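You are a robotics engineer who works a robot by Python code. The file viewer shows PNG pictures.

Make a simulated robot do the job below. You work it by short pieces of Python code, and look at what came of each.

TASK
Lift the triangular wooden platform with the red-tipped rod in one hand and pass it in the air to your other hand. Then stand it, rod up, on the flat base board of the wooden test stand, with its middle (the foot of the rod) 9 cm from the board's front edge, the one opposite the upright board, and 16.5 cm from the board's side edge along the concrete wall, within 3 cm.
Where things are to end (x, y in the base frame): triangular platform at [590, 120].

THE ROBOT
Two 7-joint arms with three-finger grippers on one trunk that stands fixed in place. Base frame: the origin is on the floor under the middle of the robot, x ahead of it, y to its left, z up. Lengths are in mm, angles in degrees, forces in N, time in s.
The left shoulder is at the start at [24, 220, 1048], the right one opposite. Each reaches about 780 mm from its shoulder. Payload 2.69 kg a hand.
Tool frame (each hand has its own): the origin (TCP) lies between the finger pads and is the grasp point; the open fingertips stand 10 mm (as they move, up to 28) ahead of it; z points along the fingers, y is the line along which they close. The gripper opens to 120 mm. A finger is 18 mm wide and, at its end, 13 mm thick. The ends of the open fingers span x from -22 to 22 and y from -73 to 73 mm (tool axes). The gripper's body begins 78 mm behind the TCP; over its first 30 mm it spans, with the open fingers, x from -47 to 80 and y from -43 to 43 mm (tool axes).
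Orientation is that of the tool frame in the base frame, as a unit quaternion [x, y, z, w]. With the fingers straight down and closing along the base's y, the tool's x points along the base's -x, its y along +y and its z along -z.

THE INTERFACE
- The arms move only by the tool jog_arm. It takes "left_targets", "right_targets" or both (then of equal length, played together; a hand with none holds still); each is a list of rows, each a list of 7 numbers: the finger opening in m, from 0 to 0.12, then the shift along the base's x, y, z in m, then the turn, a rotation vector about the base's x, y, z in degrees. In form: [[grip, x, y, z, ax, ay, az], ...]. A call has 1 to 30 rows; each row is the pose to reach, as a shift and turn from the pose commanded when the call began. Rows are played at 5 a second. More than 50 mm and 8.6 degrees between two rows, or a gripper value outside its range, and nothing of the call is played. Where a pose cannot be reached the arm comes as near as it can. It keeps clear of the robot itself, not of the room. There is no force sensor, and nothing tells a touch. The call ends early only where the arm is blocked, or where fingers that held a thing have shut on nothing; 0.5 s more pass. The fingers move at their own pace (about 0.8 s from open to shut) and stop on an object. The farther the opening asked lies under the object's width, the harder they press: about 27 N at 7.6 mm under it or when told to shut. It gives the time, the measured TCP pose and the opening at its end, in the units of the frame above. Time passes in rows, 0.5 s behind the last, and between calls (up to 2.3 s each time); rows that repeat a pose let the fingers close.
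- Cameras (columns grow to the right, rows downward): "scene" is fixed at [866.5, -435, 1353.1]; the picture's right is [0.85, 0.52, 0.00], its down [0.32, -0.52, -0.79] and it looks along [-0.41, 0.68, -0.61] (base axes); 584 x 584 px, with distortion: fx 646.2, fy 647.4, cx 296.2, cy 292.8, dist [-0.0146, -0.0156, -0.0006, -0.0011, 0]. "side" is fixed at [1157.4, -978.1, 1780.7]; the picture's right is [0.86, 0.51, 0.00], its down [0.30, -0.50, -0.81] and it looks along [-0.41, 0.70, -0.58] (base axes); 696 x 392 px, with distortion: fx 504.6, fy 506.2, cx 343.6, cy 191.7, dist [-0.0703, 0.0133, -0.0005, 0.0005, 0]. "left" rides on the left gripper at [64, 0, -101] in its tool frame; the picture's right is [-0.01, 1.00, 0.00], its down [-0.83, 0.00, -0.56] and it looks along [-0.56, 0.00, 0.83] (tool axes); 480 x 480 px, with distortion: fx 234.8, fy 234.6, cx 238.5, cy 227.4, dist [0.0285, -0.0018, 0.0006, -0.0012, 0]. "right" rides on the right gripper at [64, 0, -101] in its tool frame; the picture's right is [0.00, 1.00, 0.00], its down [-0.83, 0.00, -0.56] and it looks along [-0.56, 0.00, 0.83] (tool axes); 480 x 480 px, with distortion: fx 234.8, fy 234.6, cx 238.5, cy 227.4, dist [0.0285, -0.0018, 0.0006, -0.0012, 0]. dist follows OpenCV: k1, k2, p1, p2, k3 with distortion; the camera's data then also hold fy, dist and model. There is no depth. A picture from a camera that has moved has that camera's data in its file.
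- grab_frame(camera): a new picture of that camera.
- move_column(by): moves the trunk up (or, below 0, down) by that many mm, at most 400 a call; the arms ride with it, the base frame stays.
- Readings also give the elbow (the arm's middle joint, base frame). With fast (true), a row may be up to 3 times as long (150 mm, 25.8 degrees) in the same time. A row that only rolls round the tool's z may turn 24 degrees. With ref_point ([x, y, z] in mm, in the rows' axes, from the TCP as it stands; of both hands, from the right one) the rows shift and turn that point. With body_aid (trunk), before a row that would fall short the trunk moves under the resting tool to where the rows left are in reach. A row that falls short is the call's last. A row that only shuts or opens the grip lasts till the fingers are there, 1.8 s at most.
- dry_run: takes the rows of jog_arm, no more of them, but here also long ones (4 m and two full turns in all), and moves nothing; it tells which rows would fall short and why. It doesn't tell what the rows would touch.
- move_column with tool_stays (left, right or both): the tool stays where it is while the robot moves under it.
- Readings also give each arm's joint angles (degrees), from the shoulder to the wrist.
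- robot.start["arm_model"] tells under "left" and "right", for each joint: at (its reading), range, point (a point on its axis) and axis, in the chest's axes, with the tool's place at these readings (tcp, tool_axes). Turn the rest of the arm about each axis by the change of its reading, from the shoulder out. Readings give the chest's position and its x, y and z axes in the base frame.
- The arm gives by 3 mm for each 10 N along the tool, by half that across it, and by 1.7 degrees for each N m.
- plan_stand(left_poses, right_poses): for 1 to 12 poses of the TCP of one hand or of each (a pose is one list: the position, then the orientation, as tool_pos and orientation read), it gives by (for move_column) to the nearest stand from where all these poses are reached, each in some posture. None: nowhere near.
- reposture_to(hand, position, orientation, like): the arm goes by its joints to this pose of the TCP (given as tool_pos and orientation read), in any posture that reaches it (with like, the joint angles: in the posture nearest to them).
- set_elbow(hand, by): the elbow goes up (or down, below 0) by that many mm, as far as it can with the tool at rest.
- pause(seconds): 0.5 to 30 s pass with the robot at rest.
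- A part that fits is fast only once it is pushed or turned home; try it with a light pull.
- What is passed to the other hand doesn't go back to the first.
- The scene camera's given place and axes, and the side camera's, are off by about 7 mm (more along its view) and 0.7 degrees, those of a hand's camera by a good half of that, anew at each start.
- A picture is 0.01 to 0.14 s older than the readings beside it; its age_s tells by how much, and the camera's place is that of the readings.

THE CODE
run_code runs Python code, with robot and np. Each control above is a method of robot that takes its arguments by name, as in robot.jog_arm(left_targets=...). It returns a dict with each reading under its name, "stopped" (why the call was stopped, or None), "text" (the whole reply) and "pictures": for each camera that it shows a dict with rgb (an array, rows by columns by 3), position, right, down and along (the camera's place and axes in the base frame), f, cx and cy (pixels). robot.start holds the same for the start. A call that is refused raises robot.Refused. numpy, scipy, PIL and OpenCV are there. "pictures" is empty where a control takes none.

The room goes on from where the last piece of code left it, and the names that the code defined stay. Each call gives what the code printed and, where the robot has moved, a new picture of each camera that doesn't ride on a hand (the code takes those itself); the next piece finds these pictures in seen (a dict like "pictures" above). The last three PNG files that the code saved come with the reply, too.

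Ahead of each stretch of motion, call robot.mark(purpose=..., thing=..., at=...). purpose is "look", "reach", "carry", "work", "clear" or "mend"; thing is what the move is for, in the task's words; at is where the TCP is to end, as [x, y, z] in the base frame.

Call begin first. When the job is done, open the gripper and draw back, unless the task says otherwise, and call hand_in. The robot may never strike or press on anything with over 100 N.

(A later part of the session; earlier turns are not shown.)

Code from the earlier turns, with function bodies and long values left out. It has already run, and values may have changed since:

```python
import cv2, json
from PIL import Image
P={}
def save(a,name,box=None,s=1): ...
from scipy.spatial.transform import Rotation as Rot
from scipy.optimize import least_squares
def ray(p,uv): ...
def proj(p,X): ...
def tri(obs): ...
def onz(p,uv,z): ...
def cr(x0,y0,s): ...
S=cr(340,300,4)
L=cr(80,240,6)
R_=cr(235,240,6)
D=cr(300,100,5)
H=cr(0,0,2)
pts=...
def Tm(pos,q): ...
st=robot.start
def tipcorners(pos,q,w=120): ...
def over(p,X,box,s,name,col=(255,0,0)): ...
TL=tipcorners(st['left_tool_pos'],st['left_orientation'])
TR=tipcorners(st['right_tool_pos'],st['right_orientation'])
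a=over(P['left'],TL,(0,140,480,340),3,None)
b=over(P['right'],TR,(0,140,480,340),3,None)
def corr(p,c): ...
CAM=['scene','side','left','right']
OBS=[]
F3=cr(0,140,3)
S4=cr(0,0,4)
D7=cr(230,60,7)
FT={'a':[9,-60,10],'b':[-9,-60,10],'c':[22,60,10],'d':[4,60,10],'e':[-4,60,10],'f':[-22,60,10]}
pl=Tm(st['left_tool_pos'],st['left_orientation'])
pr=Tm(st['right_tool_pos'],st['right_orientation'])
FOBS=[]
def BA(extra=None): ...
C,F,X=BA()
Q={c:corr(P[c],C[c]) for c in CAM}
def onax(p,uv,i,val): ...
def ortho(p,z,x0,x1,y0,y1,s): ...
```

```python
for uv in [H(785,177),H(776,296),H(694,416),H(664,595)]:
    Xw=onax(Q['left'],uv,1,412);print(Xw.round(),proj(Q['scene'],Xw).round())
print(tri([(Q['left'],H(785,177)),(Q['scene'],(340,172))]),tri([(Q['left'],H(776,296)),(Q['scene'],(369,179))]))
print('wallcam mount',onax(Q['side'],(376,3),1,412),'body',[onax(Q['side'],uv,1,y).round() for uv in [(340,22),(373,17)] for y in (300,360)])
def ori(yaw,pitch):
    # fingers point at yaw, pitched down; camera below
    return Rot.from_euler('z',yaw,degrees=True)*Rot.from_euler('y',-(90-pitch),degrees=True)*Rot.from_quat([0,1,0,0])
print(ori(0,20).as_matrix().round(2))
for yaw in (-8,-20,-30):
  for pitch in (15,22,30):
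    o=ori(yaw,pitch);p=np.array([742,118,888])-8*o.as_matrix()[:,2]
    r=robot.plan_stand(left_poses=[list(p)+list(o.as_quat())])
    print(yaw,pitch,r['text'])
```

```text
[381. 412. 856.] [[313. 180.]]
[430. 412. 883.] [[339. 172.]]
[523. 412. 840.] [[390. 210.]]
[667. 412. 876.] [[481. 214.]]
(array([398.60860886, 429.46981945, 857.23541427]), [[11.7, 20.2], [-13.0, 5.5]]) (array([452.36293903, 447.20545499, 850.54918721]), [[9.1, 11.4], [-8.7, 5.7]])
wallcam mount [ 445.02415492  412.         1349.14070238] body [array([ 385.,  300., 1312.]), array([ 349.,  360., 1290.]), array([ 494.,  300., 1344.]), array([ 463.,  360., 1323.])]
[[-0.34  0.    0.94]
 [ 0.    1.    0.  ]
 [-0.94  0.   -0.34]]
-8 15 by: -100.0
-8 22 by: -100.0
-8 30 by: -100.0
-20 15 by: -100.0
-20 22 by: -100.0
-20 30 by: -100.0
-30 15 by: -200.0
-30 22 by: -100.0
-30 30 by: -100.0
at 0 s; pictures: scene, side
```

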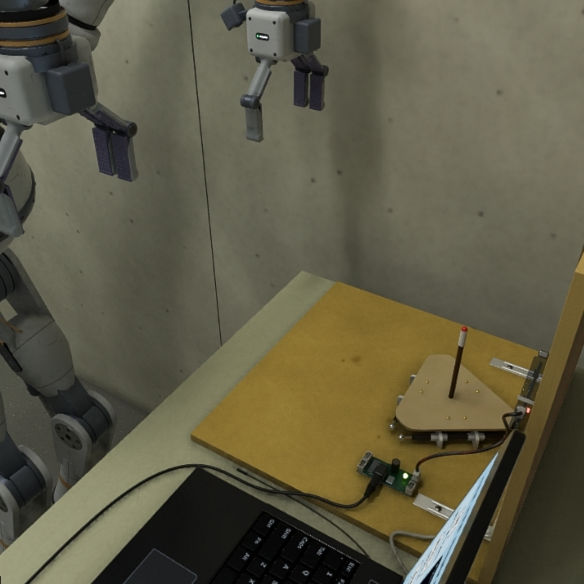

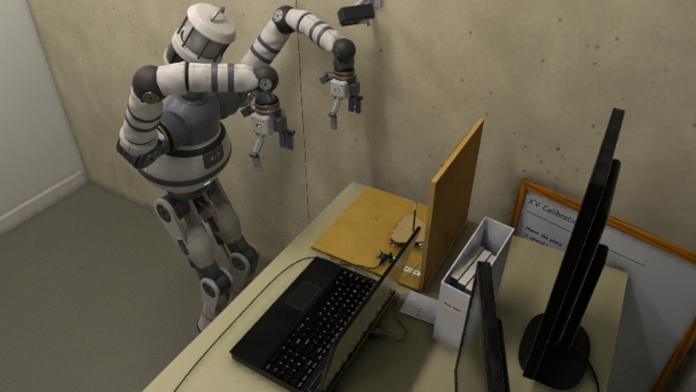

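```python
R0=Rot.from_quat([0,1,0,0])
def row(g,p,o,p0,o0): return [g/1000]+list((np.array(p)-p0)/1000)+list(np.degrees((o*o0.inv()).as_rotvec()))
o=ori(-12,22);p=np.array([742,118,888])-8*o.as_matrix()[:,2]
r=robot.dry_run(left_targets=[row(60,p-80*o.as_matrix()[:,2],o,pl[0],R0),row(60,p,o,pl[0],R0)])
print(r)
```

```text
{'stopped': None, 'text': 'every row is in reach', 'every row is in reach': '', 'pictures': {}}
at 0 s; pictures: scene, side
```

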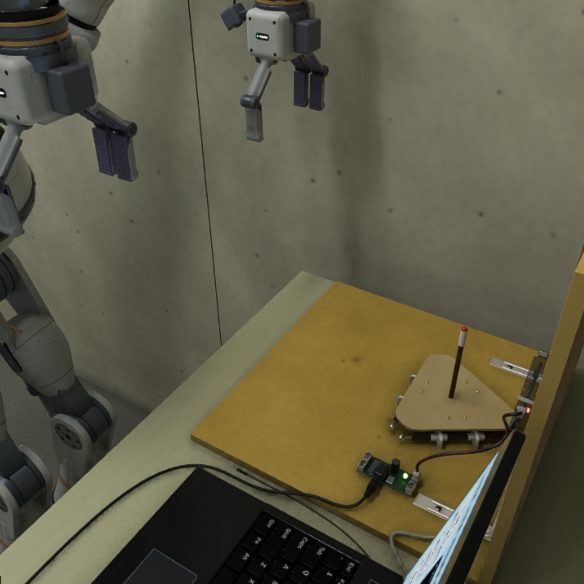

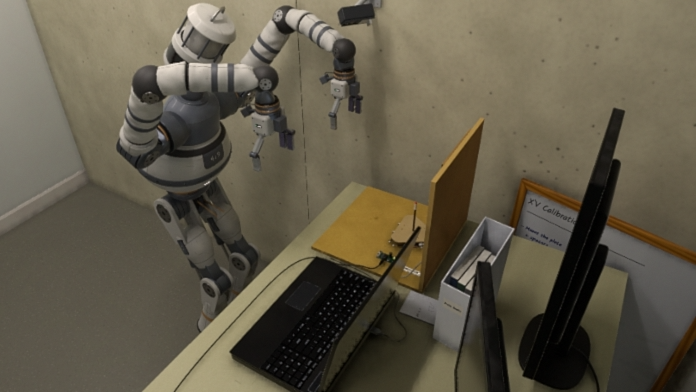

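```python
AM=st['arm_model']
def fk(h,q,rd=st):
    m=AM[h];Rm=np.eye(3);t=np.zeros(3);pts_=[]
    for i in range(7):
        pt=np.array(m['point'][i]);ax=np.array(m['axis'][i]);ax=ax/np.linalg.norm(ax)
        pts_.append(Rm@pt+t)
        Ri=Rot.from_rotvec(ax*np.radians(q[i]-m['at'][i])).as_matrix()
        t=Rm@(pt-Ri@pt)+t;Rm=Rm@Ri
    Cx=np.array(rd['chest axes']).T;c0=np.array(rd['chest position'])
    return c0+Cx@(Rm@m['tcp']+t),Rot.from_matrix(Cx@Rm@np.array(m['tool_axes']).T),c0+np.array(pts_)@Cx.T
for h in('left','right'):
    a=fk(h,st[h+'_joint angles']);print(a[0],a[1].as_quat(),a[2].round())
def ikstep(h,q,p,o,rd=st):
    q=np.array(q,float);rg=np.array(AM[h]['range'])
    for it in range(30):
        a=fk(h,q,rd);e=np.r_[(p-a[0])/300,(o*a[1].inv()).as_rotvec()]
        if np.linalg.norm(e)<1e-4:break
        J=np.zeros((6,7))
        for i in range(7):
            d=q.copy();d[i]+=.05;b=fk(h,d,rd);J[:,i]=np.r_[(b[0]-a[0])/300,(b[1]*a[1].inv()).as_rotvec()]/np.radians(.05)
        q=np.clip(q+np.degrees(J.T@np.linalg.solve(J@J.T+1e-3*np.eye(6),e)),rg[:,0],rg[:,1])
    return q,np.linalg.norm(e)
from scipy.spatial.transform import Slerp
def sim(h,q,way,rd=st,n=8,pr_=4):
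    a=fk(h,q,rd);p0,o0=a[0],a[1]
    for p,o in way:
        sl=Slerp([0,1],Rot.concatenate([o0,o]))
        for k in range(1,n+1):
            q,e=ikstep(h,q,p0+(p-p0)*k/n,sl(k/n),rd)
            if k%pr_==0: a=fk(h,q,rd);print(h,a[0].round(),'q',q.round(),'elbow',a[2][3].round(),'wrist',a[2][5].round(),round(e,3))
        p0,o0=p,o
    return q
def at(rod,yaw,pitch,back=8):
    o=ori(yaw,pitch);return np.array(rod,float)-back*o.as_matrix()[:,2],o
qL=sim('left',st['left_joint angles'],[at([742,118,888],-10,22,80),at([742,118,888],-10,22),at([720,118,930],-10,22),at([580,20,990],-40,22)])
qR=sim('right',st['right_joint angles'],[at([580,20,934],42,22,80),at([580,20,934],42,22),at([590,120,832],45,22)])
```

```text
[ 422.9700004   258.51531584 1027.1778845 ] [-1.50343941e-04  9.99999937e-01  3.22561940e-04 -1.57289169e-05] [[  24.  154. 1048.]
 [  24.  220. 1048.]
 [  58.  256. 1119.]
 [ 165.  331. 1279.]
 [ 254.  317. 1285.]
 [ 423.  258. 1248.]
 [ 423.  258. 1193.]]
[ 397.69471837  -81.36860198 1060.85212448] [-3.86411378e-04  9.99999588e-01 -5.92080957e-04  5.69338147e-04] [[  24. -154. 1048.]
 [  24. -220. 1048.]
 [  67. -235. 1122.]
 [ 187. -250. 1289.]
 [ 262. -201. 1303.]
 [ 397.  -81. 1281.]
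 [ 398.  -81. 1226.]]
left [546. 195. 973.] q [163.  17.  19.  97. -48. -27.  34.] elbow [ 195.  295. 1273.] wrist [ 424.  210. 1155.] 0.0
left [669. 131. 918.] q [138. -23. -17.  86. -18.  33.  40.] elbow [ 266.  114. 1173.] wrist [ 468.  167. 1001.] 0.002
left [702. 125. 904.] q [131. -20. -18.  73. -19.  27.  41.] elbow [ 284.  127. 1145.] wrist [501. 161. 987.] 0.0
left [735. 119. 891.] q [123. -17. -17.  57. -23.  19.  42.] elbow [ 300.  144. 1109.] wrist [533. 155. 974.] 0.0
left [724. 119. 912.] q [128. -18. -16.  64. -23.  21.  42.] elbow [ 291.  139. 1134.] wrist [522. 155. 995.] 0.0
left [713. 119. 933.] q [133. -18. -15.  69. -24.  22.  43.] elbow [ 282.  135. 1157.] wrist [ 511.  155. 1016.] 0.0
left [644.  72. 963.] q [147. -17.  -7.  89. -39.  36.  43.] elbow [ 249.  138. 1216.] wrist [ 458.  158. 1046.] 0.0
left [574.  25. 993.] q [158. -15.  -1. 101. -53.  45.  44.] elbow [ 216.  144. 1255.] wrist [ 418.  156. 1076.] 0.0
right [ 461.  -56. 1012.] q [168.  18.  39. 108. -52. -32.  41.] elbow [ 171. -294. 1290.] wrist [ 354. -119. 1194.] 0.0
right [525. -30. 964.] q [160. -12.   2. 114. -47.  50.  29.] elbow [ 212. -160. 1264.] wrist [ 373. -166. 1047.] 0.0
right [550.  -7. 950.] q [154. -14.   3. 106. -45.  47.  31.] elbow [ 229. -148. 1244.] wrist [ 398. -144. 1033.] 0.0
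right [574.  15. 937.] q [149. -16.   4.  98. -44.  43.  32.] elbow [ 244. -139. 1222.] wrist [ 423. -122. 1020.] 0.0
right [580.  65. 886.] q [139. -22.   5.  89. -37.  43.  28.] elbow [ 262. -109. 1176.] wrist [431. -76. 969.] 0.0
right [585. 115. 835.] q [127. -23.   9.  76. -33.  37.  19.] elbow [ 281. -103. 1123.] wrist [440. -30. 918.] 0.0
at 0 s; pictures: none, as the robot has not moved
```

```python
from scipy.interpolate import CubicSpline, PchipInterpolator
CMD={'left':[np.array(st['left_tool_pos'],float),R0,120.],'right':[np.array(st['right_tool_pos'],float),R0,120.]}
def path(h,way,n,ts=None,ease=0.6):
    p0,o0,g0=CMD[h]
    W=np.array([row(g0,p0,o0,p0,o0)]+[row(g,p,o,p0,o0) for p,o,g in way])
    if ts is None:
        d=np.maximum(np.linalg.norm(np.diff(W[:,1:4],axis=0),axis=1)/.05,np.linalg.norm(np.diff(W[:,4:],axis=0),axis=1)/8.6)+1e-6
        ts=np.r_[0,np.cumsum(d)]/d.sum()
    u=np.arange(1,n+1)/n;u=(1-ease)*u+ease*(3*u**2-2*u**3)
    rows=PchipInterpolator(ts,W)(u);rows[:,0]=np.clip(rows[:,0],0,.12)
    dd=np.diff(np.r_[W[:1],rows],axis=0)
    print(h,'max step',np.linalg.norm(dd[:,1:4],axis=1).max().round(4),np.linalg.norm(dd[:,4:],axis=1).max().round(2))
    return rows.tolist()
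def poses(h,rows):
    p0,o0,_=CMD[h];return [(p0+np.array(r[1:4])*1000,Rot.from_rotvec(np.radians(r[4:]))*o0) for r in rows]
RD=st
def go(left=None,right=None):
    global RD
    kw={}
    if left is not None: kw['left_targets']=left
    if right is not None: kw['right_targets']=right
    r=robot.jog_arm(**kw)
    for h,rows in(('left',left),('right',right)):
        if rows is not None:
            p,o=poses(h,rows)[-1];CMD[h]=[p,o,rows[-1][0]*1000]
            print(h,'cmd',p.round(1),'err',(np.array(r[h+'_tool_pos'])-p).round(1),np.degrees((Rot.from_quat(r[h+'_orientation'])*o.inv()).as_rotvec()).round(2))
    print(r['stopped']);print(r['text']);RD=r
    return r
def fromwrist(w,yaw,pitch):
    o=ori(yaw,pitch);return np.array(w,float)+220*o.as_matrix()[:,2],o
rows=path('left',[(*fromwrist([482,185,1165],-5,60),85),(*at([742,118,889],-10,22,70),50)],14)
q=sim('left',st['left_joint angles'],poses('left',rows),n=1,pr_=1)
d=robot.dry_run(left_targets=rows);print(d['text'])
if 'every row' in d['text']:
    robot.mark(purpose='reach',thing='triangular wooden platform (by its red-tipped rod)',at=[737,119,891])
    r=go(left=rows)
    L1=robot.grab_frame(camera='left')['pictures']['left']
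    over(corr(L1,C['left']),np.array([X[k] for k in X]),(0,0,480,480),2,'a.png')
```

```text
left max step 0.0344 6.39
left [ 440.  251. 1024.] q [167.  23.  23.  84. -32. -76.  19.] elbow [ 173.  325. 1276.] wrist [ 431.  251. 1244.] 0.0
left [ 463.  239. 1018.] q [165.  22.  24.  82. -33. -72.  19.] elbow [ 185.  317. 1272.] wrist [ 442.  240. 1237.] 0.0
left [ 491.  226. 1010.] q [162.  20.  25.  80. -34. -67.  20.] elbow [ 198.  307. 1266.] wrist [ 454.  227. 1227.] 0.0
left [ 521.  211. 1001.] q [159.  18.  26.  78. -35. -61.  20.] elbow [ 212.  296. 1259.] wrist [ 465.  214. 1214.] 0.0
left [550. 197. 991.] q [156.  16.  27.  76. -37. -54.  21.] elbow [ 223.  286. 1251.] wrist [ 475.  202. 1199.] 0.0
left [577. 183. 981.] q [153.  14.  26.  76. -39. -46.  23.] elbow [ 233.  277. 1245.] wrist [ 480.  191. 1179.] 0.0
left [599. 172. 971.] q [152.  12.  24.  78. -42. -37.  27.] elbow [ 239.  268. 1240.] wrist [ 482.  182. 1157.] 0.0
left [619. 161. 960.] q [151.   9.  21.  79. -45. -26.  31.] elbow [ 245.  255. 1236.] wrist [ 482.  176. 1133.] 0.0
left [637. 152. 950.] q [149.   4.  16.  80. -48. -14.  38.] elbow [ 251.  235. 1231.] wrist [ 482.  171. 1107.] 0.0
left [652. 144. 941.] q [148.  -3.   6.  81. -48.  -1.  46.] elbow [ 256.  201. 1225.] wrist [ 482.  167. 1080.] 0.0
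left [663. 138. 932.] q [145. -13.  -5.  82. -43.  12.  51.] elbow [ 260.  157. 1209.] wrist [ 481.  165. 1054.] 0.0
left [671. 134. 925.] q [141. -20. -14.  82. -33.  22.  51.] elbow [ 263.  127. 1188.] wrist [ 480.  164. 1031.] 0.0
left [676. 131. 919.] q [138. -23. -18.  82. -25.  28.  47.] elbow [ 267.  114. 1172.] wrist [ 478.  164. 1012.] 0.001
left [678. 130. 915.] q [136. -23. -18.  82. -19.  32.  42.] elbow [ 270.  114. 1165.] wrist [477. 165. 998.] 0.001
every row is in reach
left cmd [678.1 129.3 915.2] err [ 0.4 -0.3 -2. ] [-0.1   0.02  0.1 ]
None
clock: 4.1
left_tool_pos: [678.5, 129.0, 913.2]
left_orientation: [0.071, 0.826, -0.049, 0.557]
left_gripper_width: 49.9
left_joint angles: [138.4, -6.1, 3.6, 82.3, -6.1, 27.3, 4.6]
left_elbow: [281.4, 187.8, 1182.5]
right_tool_pos: [398.3, -81.5, 1061.0]
right_orientation: [0.0, 1.0, 0.0, 0.0]
right_gripper_width: 120.0
right_joint angles: [165.1, 9.9, 44.6, 81.3, -27.4, -83.1, 41.6]
right_elbow: [187.8, -251.4, 1286.8]
left joints allow a turn about the tool's z of: [50.0, -320.0]
trunk travel left (down, up): [-410.0, 28.0]
chest position: [5.1, 0.2, 1053.2]
chest axes: [[0.9652, 0.0, -0.2615], [0.0, 1.0, 0.0], [0.2615, 0.0, 0.9652]]
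at 4 s; pictures: scene, side, a.png
```

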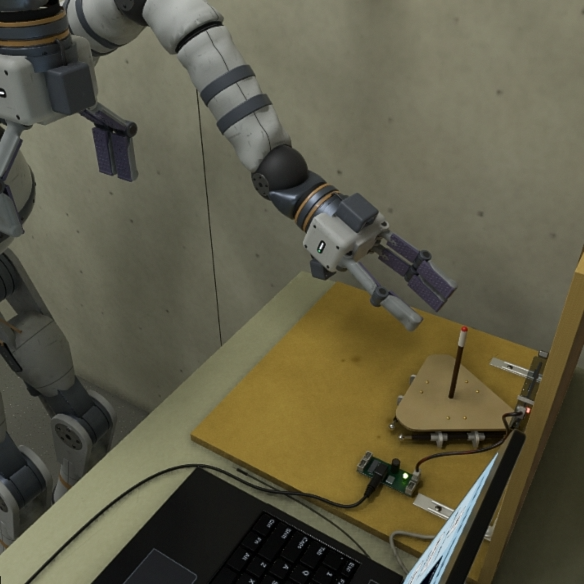

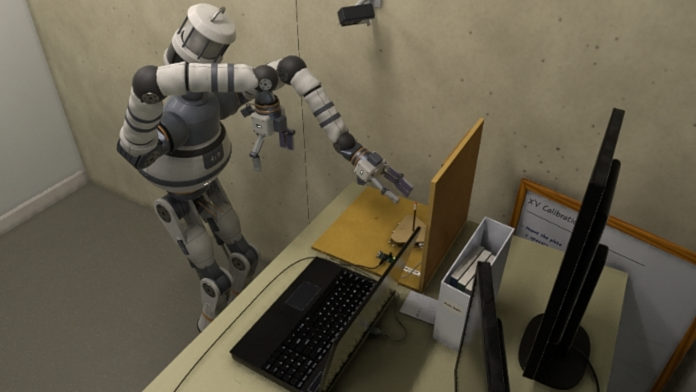

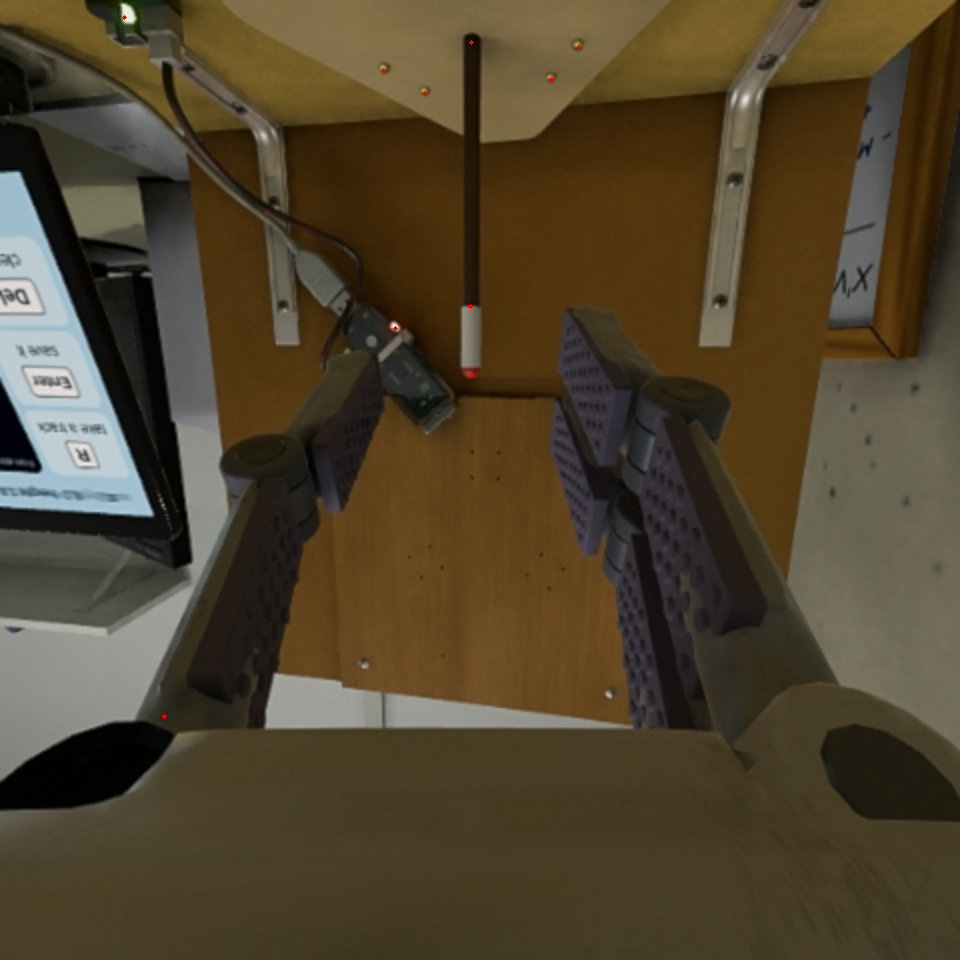

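```python
p,o=at([742,117.9,890.5],-10,22,5)
rows=path('left',[(p,o,36)],5)
rows+= [[0.0]+rows[-1][1:]]
d=robot.dry_run(left_targets=rows);print(d['text'])
if 'every row' in d['text']:
    robot.mark(purpose='reach',thing='triangular wooden platform (by its red-tipped rod)',at=[float(v) for v in p.round()])
    r=go(left=rows)
    L2=robot.grab_frame(camera='left')['pictures']['left']
    over(corr(L2,C['left']),np.array([X[k] for k in ['tip','sleeve','foot','redled']]),(0,0,480,480),2,'a.png')
    S2=robot.grab_frame(camera='scene')['pictures']['scene']
    over(corr(S2,C['scene']),np.array([X[k] for k in X]),(340,250,584,470),5,'b.png')
```

```text
left max step 0.0166 0.0
every row is in reach
left cmd [737.4 118.7 892.4] err [-0.6 -0.4 -1.6] [ 0.03  0.11 -0.09]
None
clock: 6.2
left_tool_pos: [736.8, 118.3, 890.8]
left_orientation: [0.073, 0.826, -0.049, 0.556]
left_gripper_width: 6.3
left_joint angles: [124.2, -6.3, 3.9, 56.4, -7.5, 15.4, 4.7]
left_elbow: [306.3, 186.1, 1119.0]
right_tool_pos: [398.3, -81.5, 1061.0]
right_orientation: [0.0, 1.0, 0.0, 0.0]
right_gripper_width: 120.0
right_joint angles: [165.1, 9.9, 44.6, 81.3, -27.4, -83.1, 41.6]
right_elbow: [187.8, -251.4, 1286.8]
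left joints allow a turn about the tool's z of: [90.0, -330.0]
trunk travel left (down, up): [-410.0, 28.0]
chest position: [5.1, 0.2, 1053.2]
chest axes: [[0.9652, 0.0, -0.2616], [0.0, 1.0, 0.0], [0.2616, 0.0, 0.9652]]
at 6 s; pictures: scene, side, a.png, b.png
```

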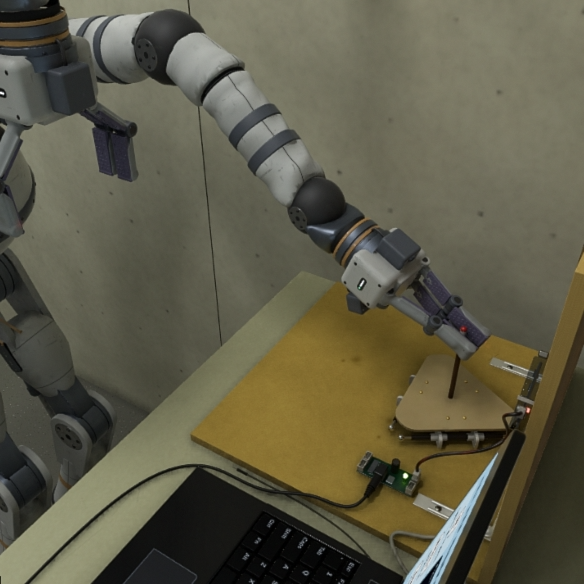

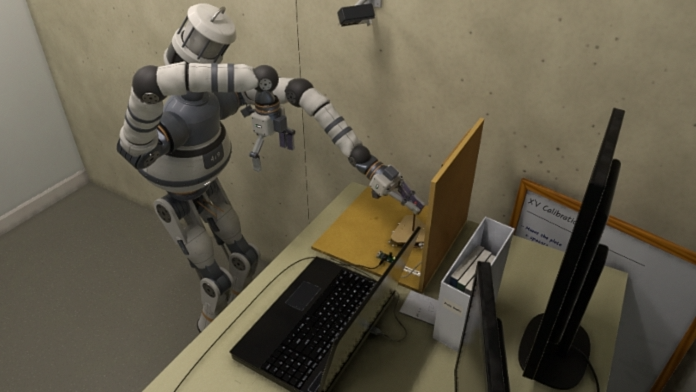

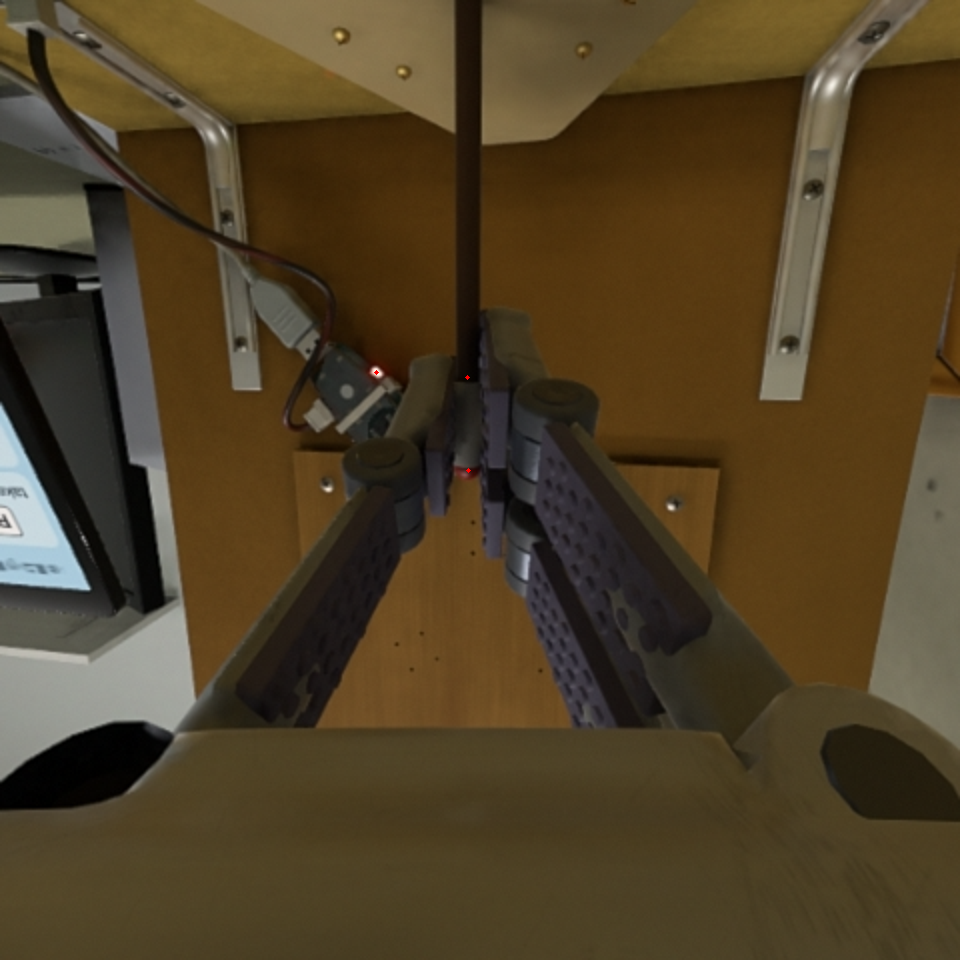

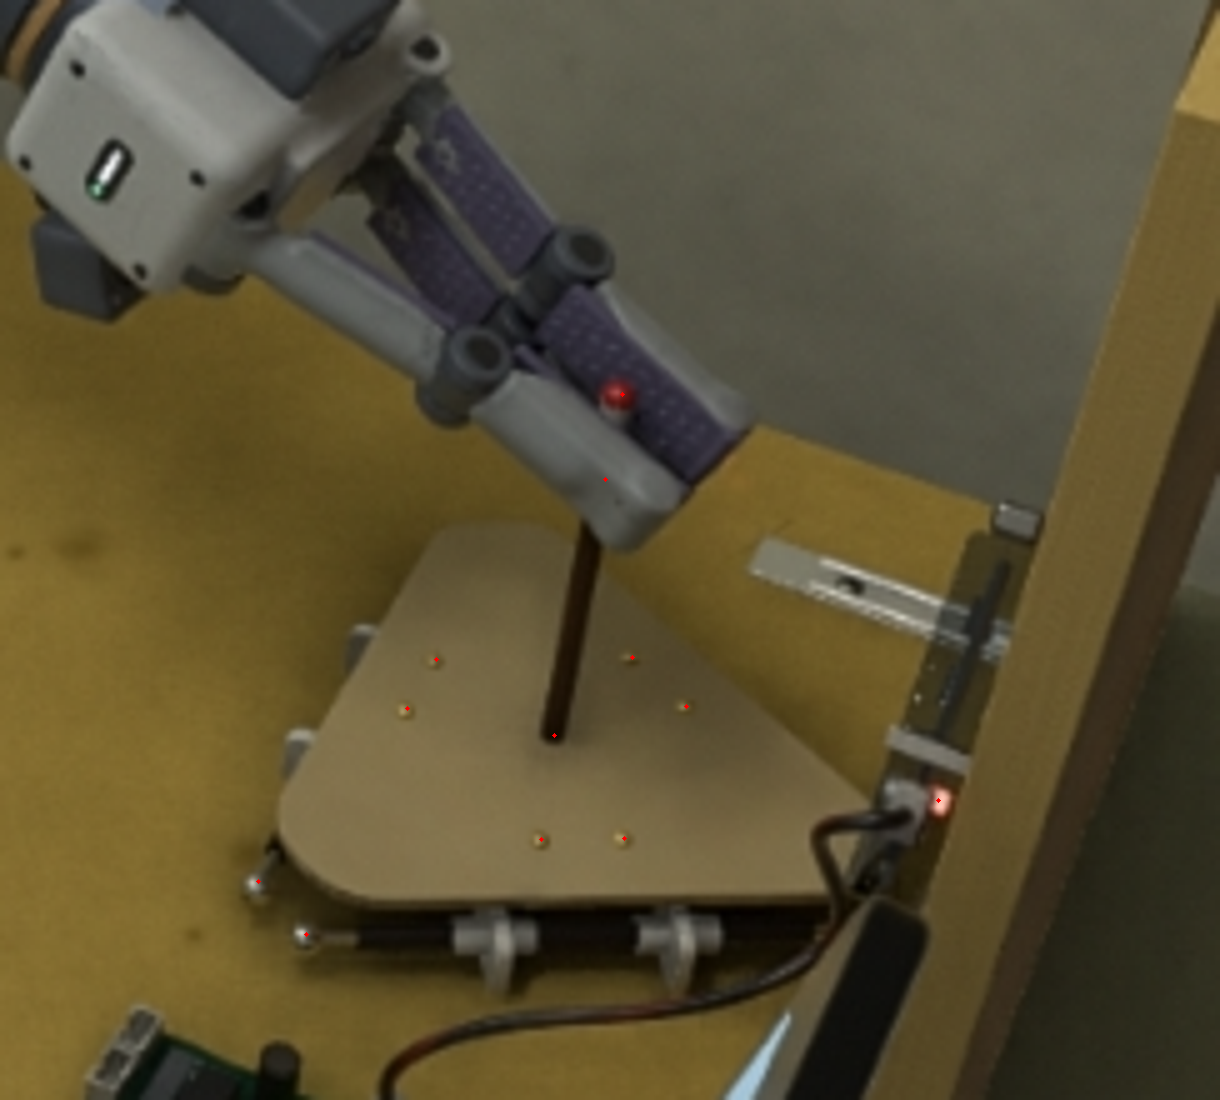

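```python
GL=Tm(RD['left_tool_pos'],RD['left_orientation'])
KEYS=['tip','sleeve','foot','s1','s2','s3','s4','s5','s6','ball1','ball2']
inL=(np.array([X[k] for k in KEYS])-GL[0])@GL[1]
p0,o0,_=CMD['right']
seq=[at([590,10,932],50,22,75),at([590,10,932],50,22,5),at([590,120,880],48,22,5),at([590,120,835],48,22,5),at([590,120,835],48,22,120)]
print(robot.dry_run(right_targets=[row(40,p,o,p0,o0) for p,o in seq])['text'])
p,o,_=CMD['left']
rows=path('left',[(p+[-3,0,18],o,0),(p+[-22,-3,45],o,0)],5)
d=robot.dry_run(left_targets=rows);print(d['text'])
if 'every row' in d['text']:
    robot.mark(purpose='carry',thing='triangular wooden platform',at=[586,13,988])
    r=go(left=rows)
    T=Tm(RD['left_tool_pos'],RD['left_orientation']);W=T[0]+inL@T[1].T
    L3=robot.grab_frame(camera='left')['pictures']['left']
    over(corr(L3,C['left']),W[:9],(0,0,480,480),2,'a.png')
    S3=robot.grab_frame(camera='scene')['pictures']['scene']
    over(corr(S3,C['scene']),W,(340,250,584,470),5,'b.png')
```

```text
every row is in reach
left max step 0.0127 0.0
every row is in reach
left cmd [715.4 115.7 937.4] err [-1.1  0.7 -1.3] [ 0.03  0.11 -0.09]
None
clock: 7.7
left_tool_pos: [714.3, 116.4, 936.1]
left_orientation: [0.073, 0.826, -0.049, 0.556]
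left_gripper_width: 6.3
left_joint angles: [135.0, -7.0, 4.0, 68.6, -6.1, 17.0, 5.0]
left_elbow: [288.1, 181.1, 1168.1]
right_tool_pos: [398.4, -81.5, 1060.8]
right_orientation: [0.0, 1.0, 0.0, 0.0]
right_gripper_width: 120.0
right_joint angles: [165.1, 9.9, 44.6, 81.3, -27.4, -83.1, 41.6]
right_elbow: [187.2, -250.1, 1288.2]
left joints allow a turn about the tool's z of: [60.0, -330.0]
trunk travel left (down, up): [-410.0, 28.0]
chest position: [5.2, 0.2, 1053.2]
chest axes: [[0.9651, 0.0, -0.2617], [0.0, 1.0, 0.0], [0.2617, 0.0, 0.9651]]
at 8 s; pictures: scene, side, a.png, b.png
```

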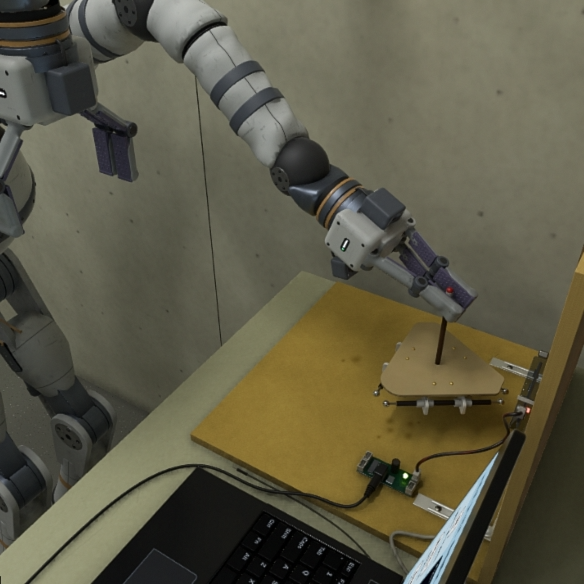

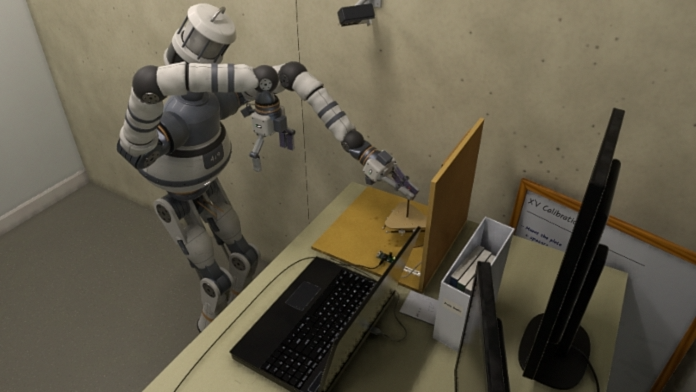

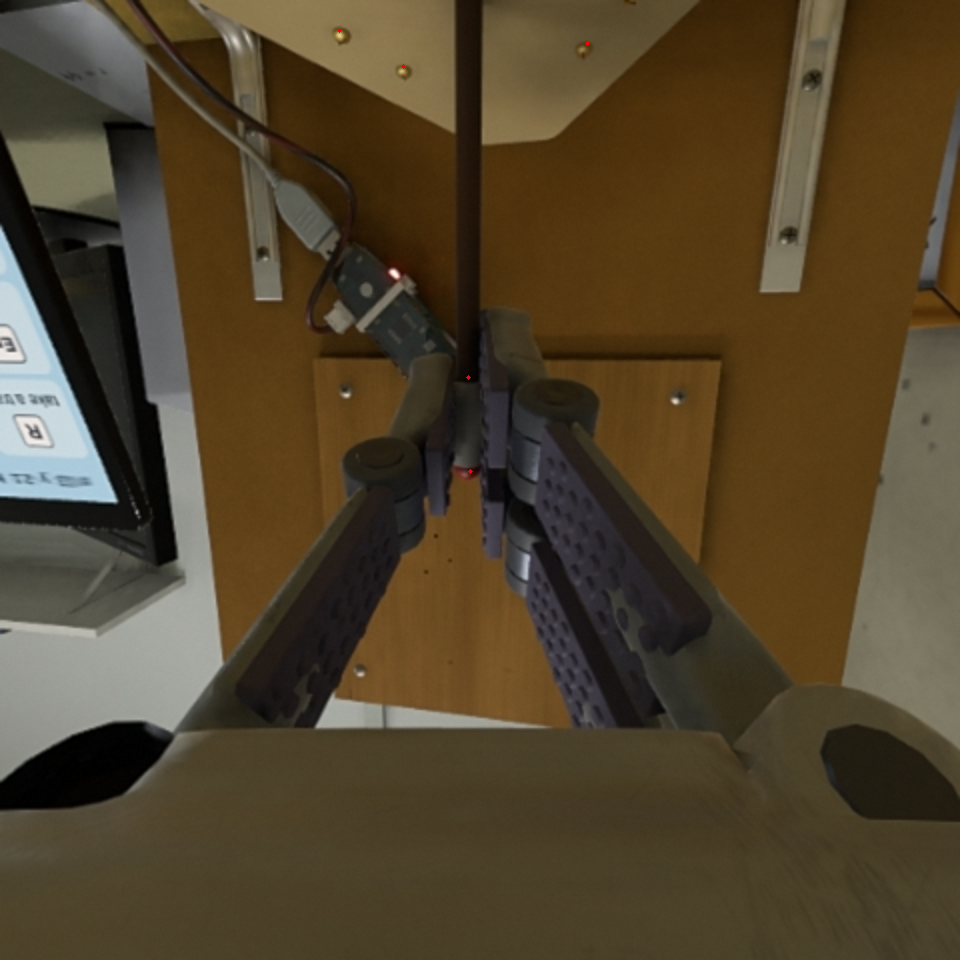

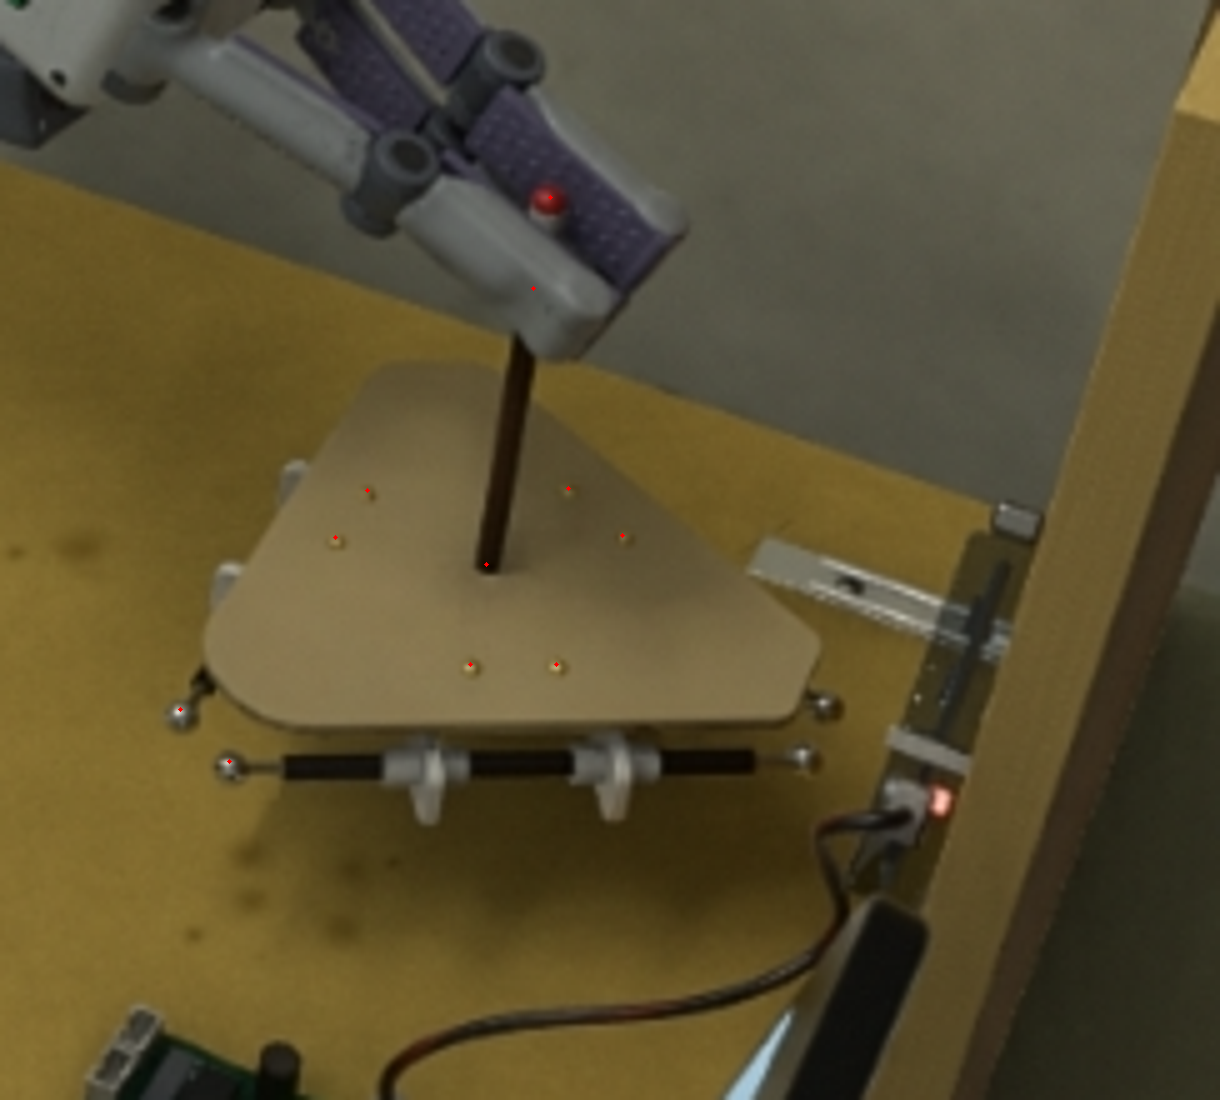

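```python
n=16
rl=path('left',[(*at([590,10,986],-36,22,5),0)],n)
rr=path('right',[(*at([590,10,932],50,22,70),42)],n)
d=robot.dry_run(left_targets=rl,right_targets=rr);print(d['text'])
if 'every row' in d['text']:
    robot.mark(purpose='carry',thing='triangular wooden platform (to pass it to the right hand)',at=[586,13,988])
    r=go(left=rl,right=rr)
    T=Tm(RD['left_tool_pos'],RD['left_orientation']);W=T[0]+inL@T[1].T;print(W[:3].round(1))
    R4=robot.grab_frame(camera='right')['pictures']['right']
    over(corr(R4,C['right']),W[:9],(0,0,480,480),2,'a.png')
    S4_=robot.grab_frame(camera='scene')['pictures']['scene']
    over(corr(S4_,C['scene']),W,(130,180,374,420),4,'b.png')
    L4=robot.grab_frame(camera='left')['pictures']['left']
    over(corr(L4,C['left']),W[:9],(0,0,480,480),2,'c.png')
```

```text
left max step 0.014 2.1
right max step 0.0151 6.69
every row is in reach
left cmd [586.2  12.7 987.9] err [ 0.3 -0.2 -1.9] [ 0.1  -0.01  0.24]
right cmd [548.3 -39.7 958.2] err [-0.1 -0.8 -0.1] [-0.    0.06  0.13]
None
clock: 11.4
left_tool_pos: [586.5, 12.5, 986.0]
left_orientation: [0.255, 0.789, -0.171, 0.532]
left_gripper_width: 6.3
left_joint angles: [151.2, 5.6, 23.1, 98.6, -31.4, 23.0, 2.2]
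left_elbow: [242.3, 238.9, 1242.6]
right_tool_pos: [548.2, -40.5, 958.1]
right_orientation: [-0.351, 0.751, 0.237, 0.506]
right_gripper_width: 41.7
right_joint angles: [125.3, 41.0, 60.4, 102.5, -129.6, -6.2, 53.7]
right_elbow: [249.5, -394.1, 1119.9]
left joints allow a turn about the tool's z of: [220.0, -340.0]
right joints allow a turn about the tool's z of: [160.0, -260.0]
trunk travel left (down, up): [-410.0, 28.0]
chest position: [2.9, -0.7, 1055.2]
chest axes: [[0.9672, 0.0, -0.254], [0.0, 1.0, 0.0], [0.254, 0.0, 0.9672]]
[[590.9   9.7 996. ]
 [590.8   9.5 972.1]
 [591.3  10.  891.7]]
at 11 s; pictures: scene, side, a.png, b.png, c.png
```

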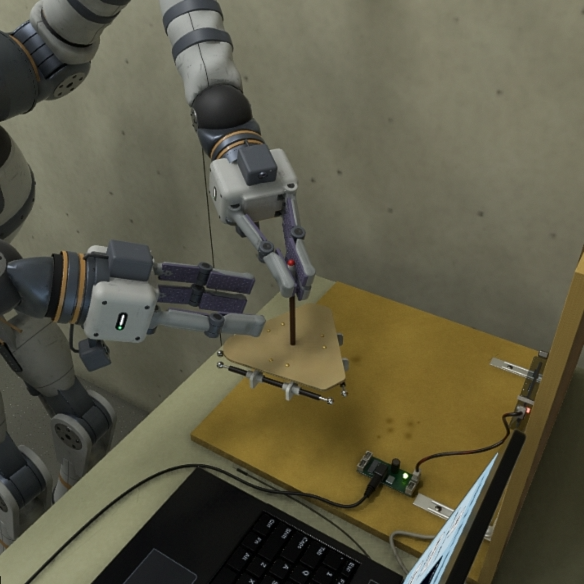

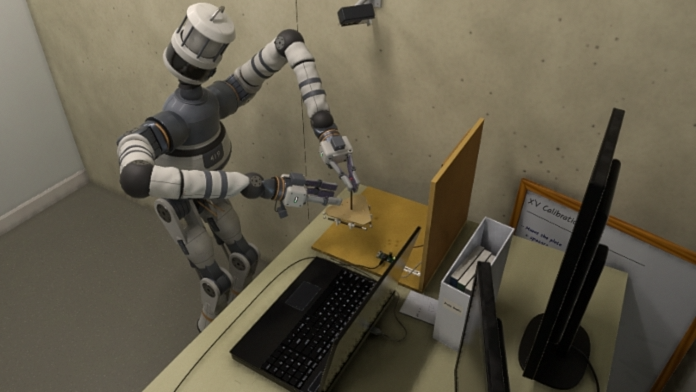

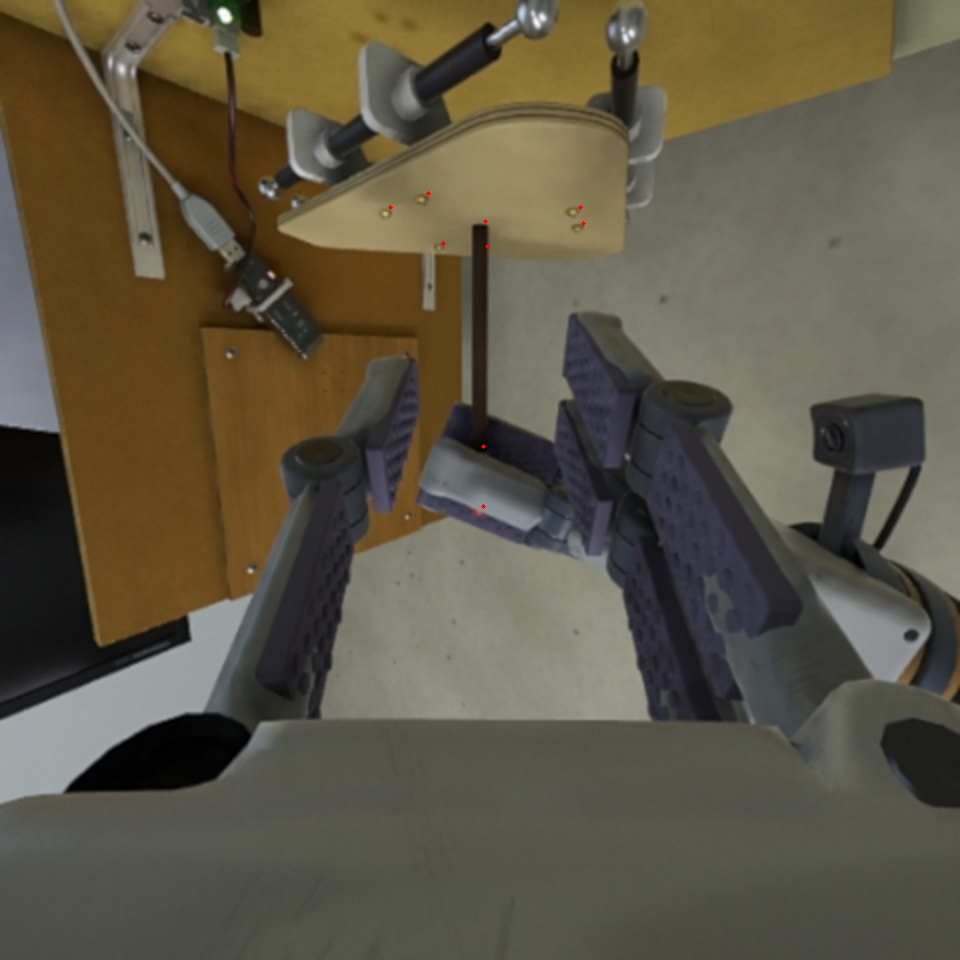

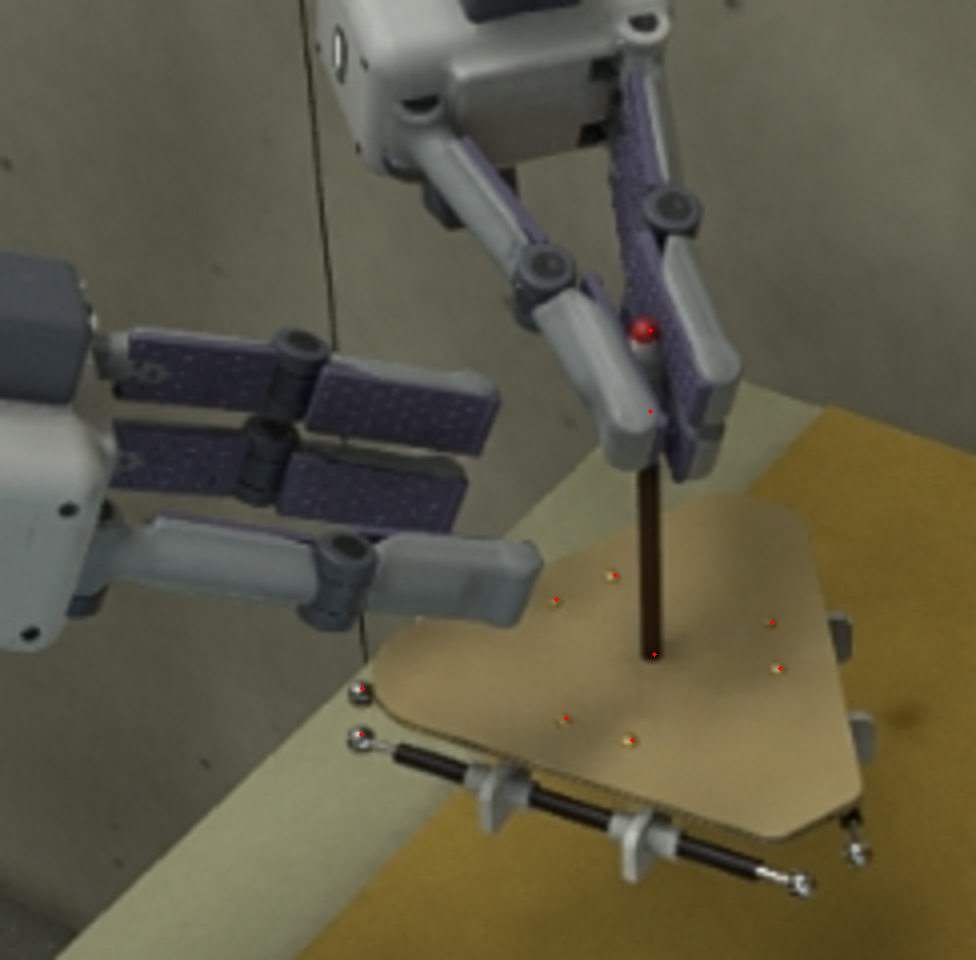

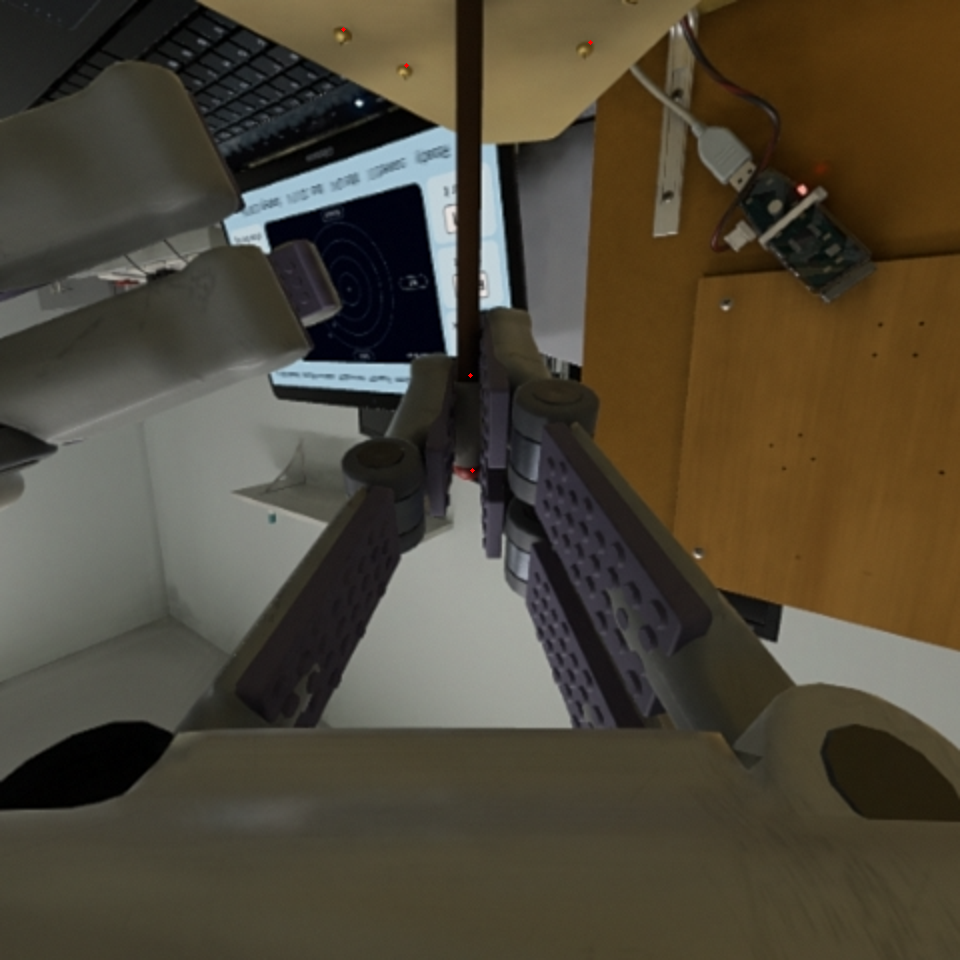

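```python
Rq=corr(R4,C['right']);Sq=corr(S4_,C['scene']);Lq=corr(L4,C['left']);Sc=cr(130,180,4)
ft,e=tri([(Rq,H(480,226)),(Sq,Sc(652,655))]);tp,e2=tri([(Rq,H(478,511)),(Sq,Sc(644,331)),(Lq,H(466,470))])
print(ft,e,tp,e2)
rod=ft+(tp-ft)*0.36;rod[2]=930.3;print(rod)
assert np.linalg.norm(rod[:2]-[591,10])<4
p,o=at(rod,50,22,5)
rows=path('right',[(p,o,30)],6)
rows+= [[0.0]+rows[-1][1:]]
d=robot.dry_run(right_targets=rows);print(d['text'])
if 'every row' in d['text']:
    robot.mark(purpose='reach',thing='triangular wooden platform (its rod, with the right hand)',at=[float(v) for v in p.round()])
    r=go(right=rows)
    T=Tm(RD['left_tool_pos'],RD['left_orientation']);W=T[0]+inL@T[1].T;print(W[:3].round(1))
    R5=robot.grab_frame(camera='right')['pictures']['right']
    over(corr(R5,C['right']),W[:9],(0,0,480,480),2,'a.png')
    S5=robot.grab_frame(camera='scene')['pictures']['scene']
    over(corr(S5,C['scene']),W,(130,180,374,420),4,'b.png')
    L5=robot.grab_frame(camera='left')['pictures']['left']
    over(corr(L5,C['left']),W[:9],(0,0,480,480),2,'c.png')
```

```text
[591.90489591   7.87797332 893.41779011] [[-0.0, -0.0], [-0.0, -0.0]] [591.17670611   7.06775462 997.09577799] [[0.2, -0.4], [0.4, 0.4], [-0.8, 1.2]]
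[591.64274759   7.58629458 930.3       ]
right max step 0.0137 0.0
every row is in reach
right cmd [588.7   4.  932.2] err [1.  0.1 0.3] [ 0.15  0.2  -0.17]
None
clock: 13.7
left_tool_pos: [586.5, 12.7, 985.9]
left_orientation: [0.255, 0.789, -0.171, 0.532]
left_gripper_width: 6.3
left_joint angles: [151.2, 5.6, 23.0, 98.7, -31.3, 23.0, 2.2]
left_elbow: [242.9, 239.5, 1241.0]
right_tool_pos: [589.7, 4.1, 932.5]
right_orientation: [-0.348, 0.752, 0.237, 0.506]
right_gripper_width: 5.6
right_joint angles: [117.9, 29.8, 63.5, 88.7, -129.0, -4.9, 53.4]
right_elbow: [286.1, -341.8, 1098.4]
right joints allow a turn about the tool's z of: [180.0, -260.0]
trunk travel left (down, up): [-410.0, 28.0]
chest position: [3.0, -0.7, 1055.2]
chest axes: [[0.9672, 0.0, -0.2542], [0.0, 1.0, 0.0], [0.2542, 0.0, 0.9672]]
[[590.9   9.9 995.9]
 [590.8   9.7 972. ]
 [591.3  10.2 891.6]]
at 14 s; pictures: scene, side, a.png, b.png, c.png
```

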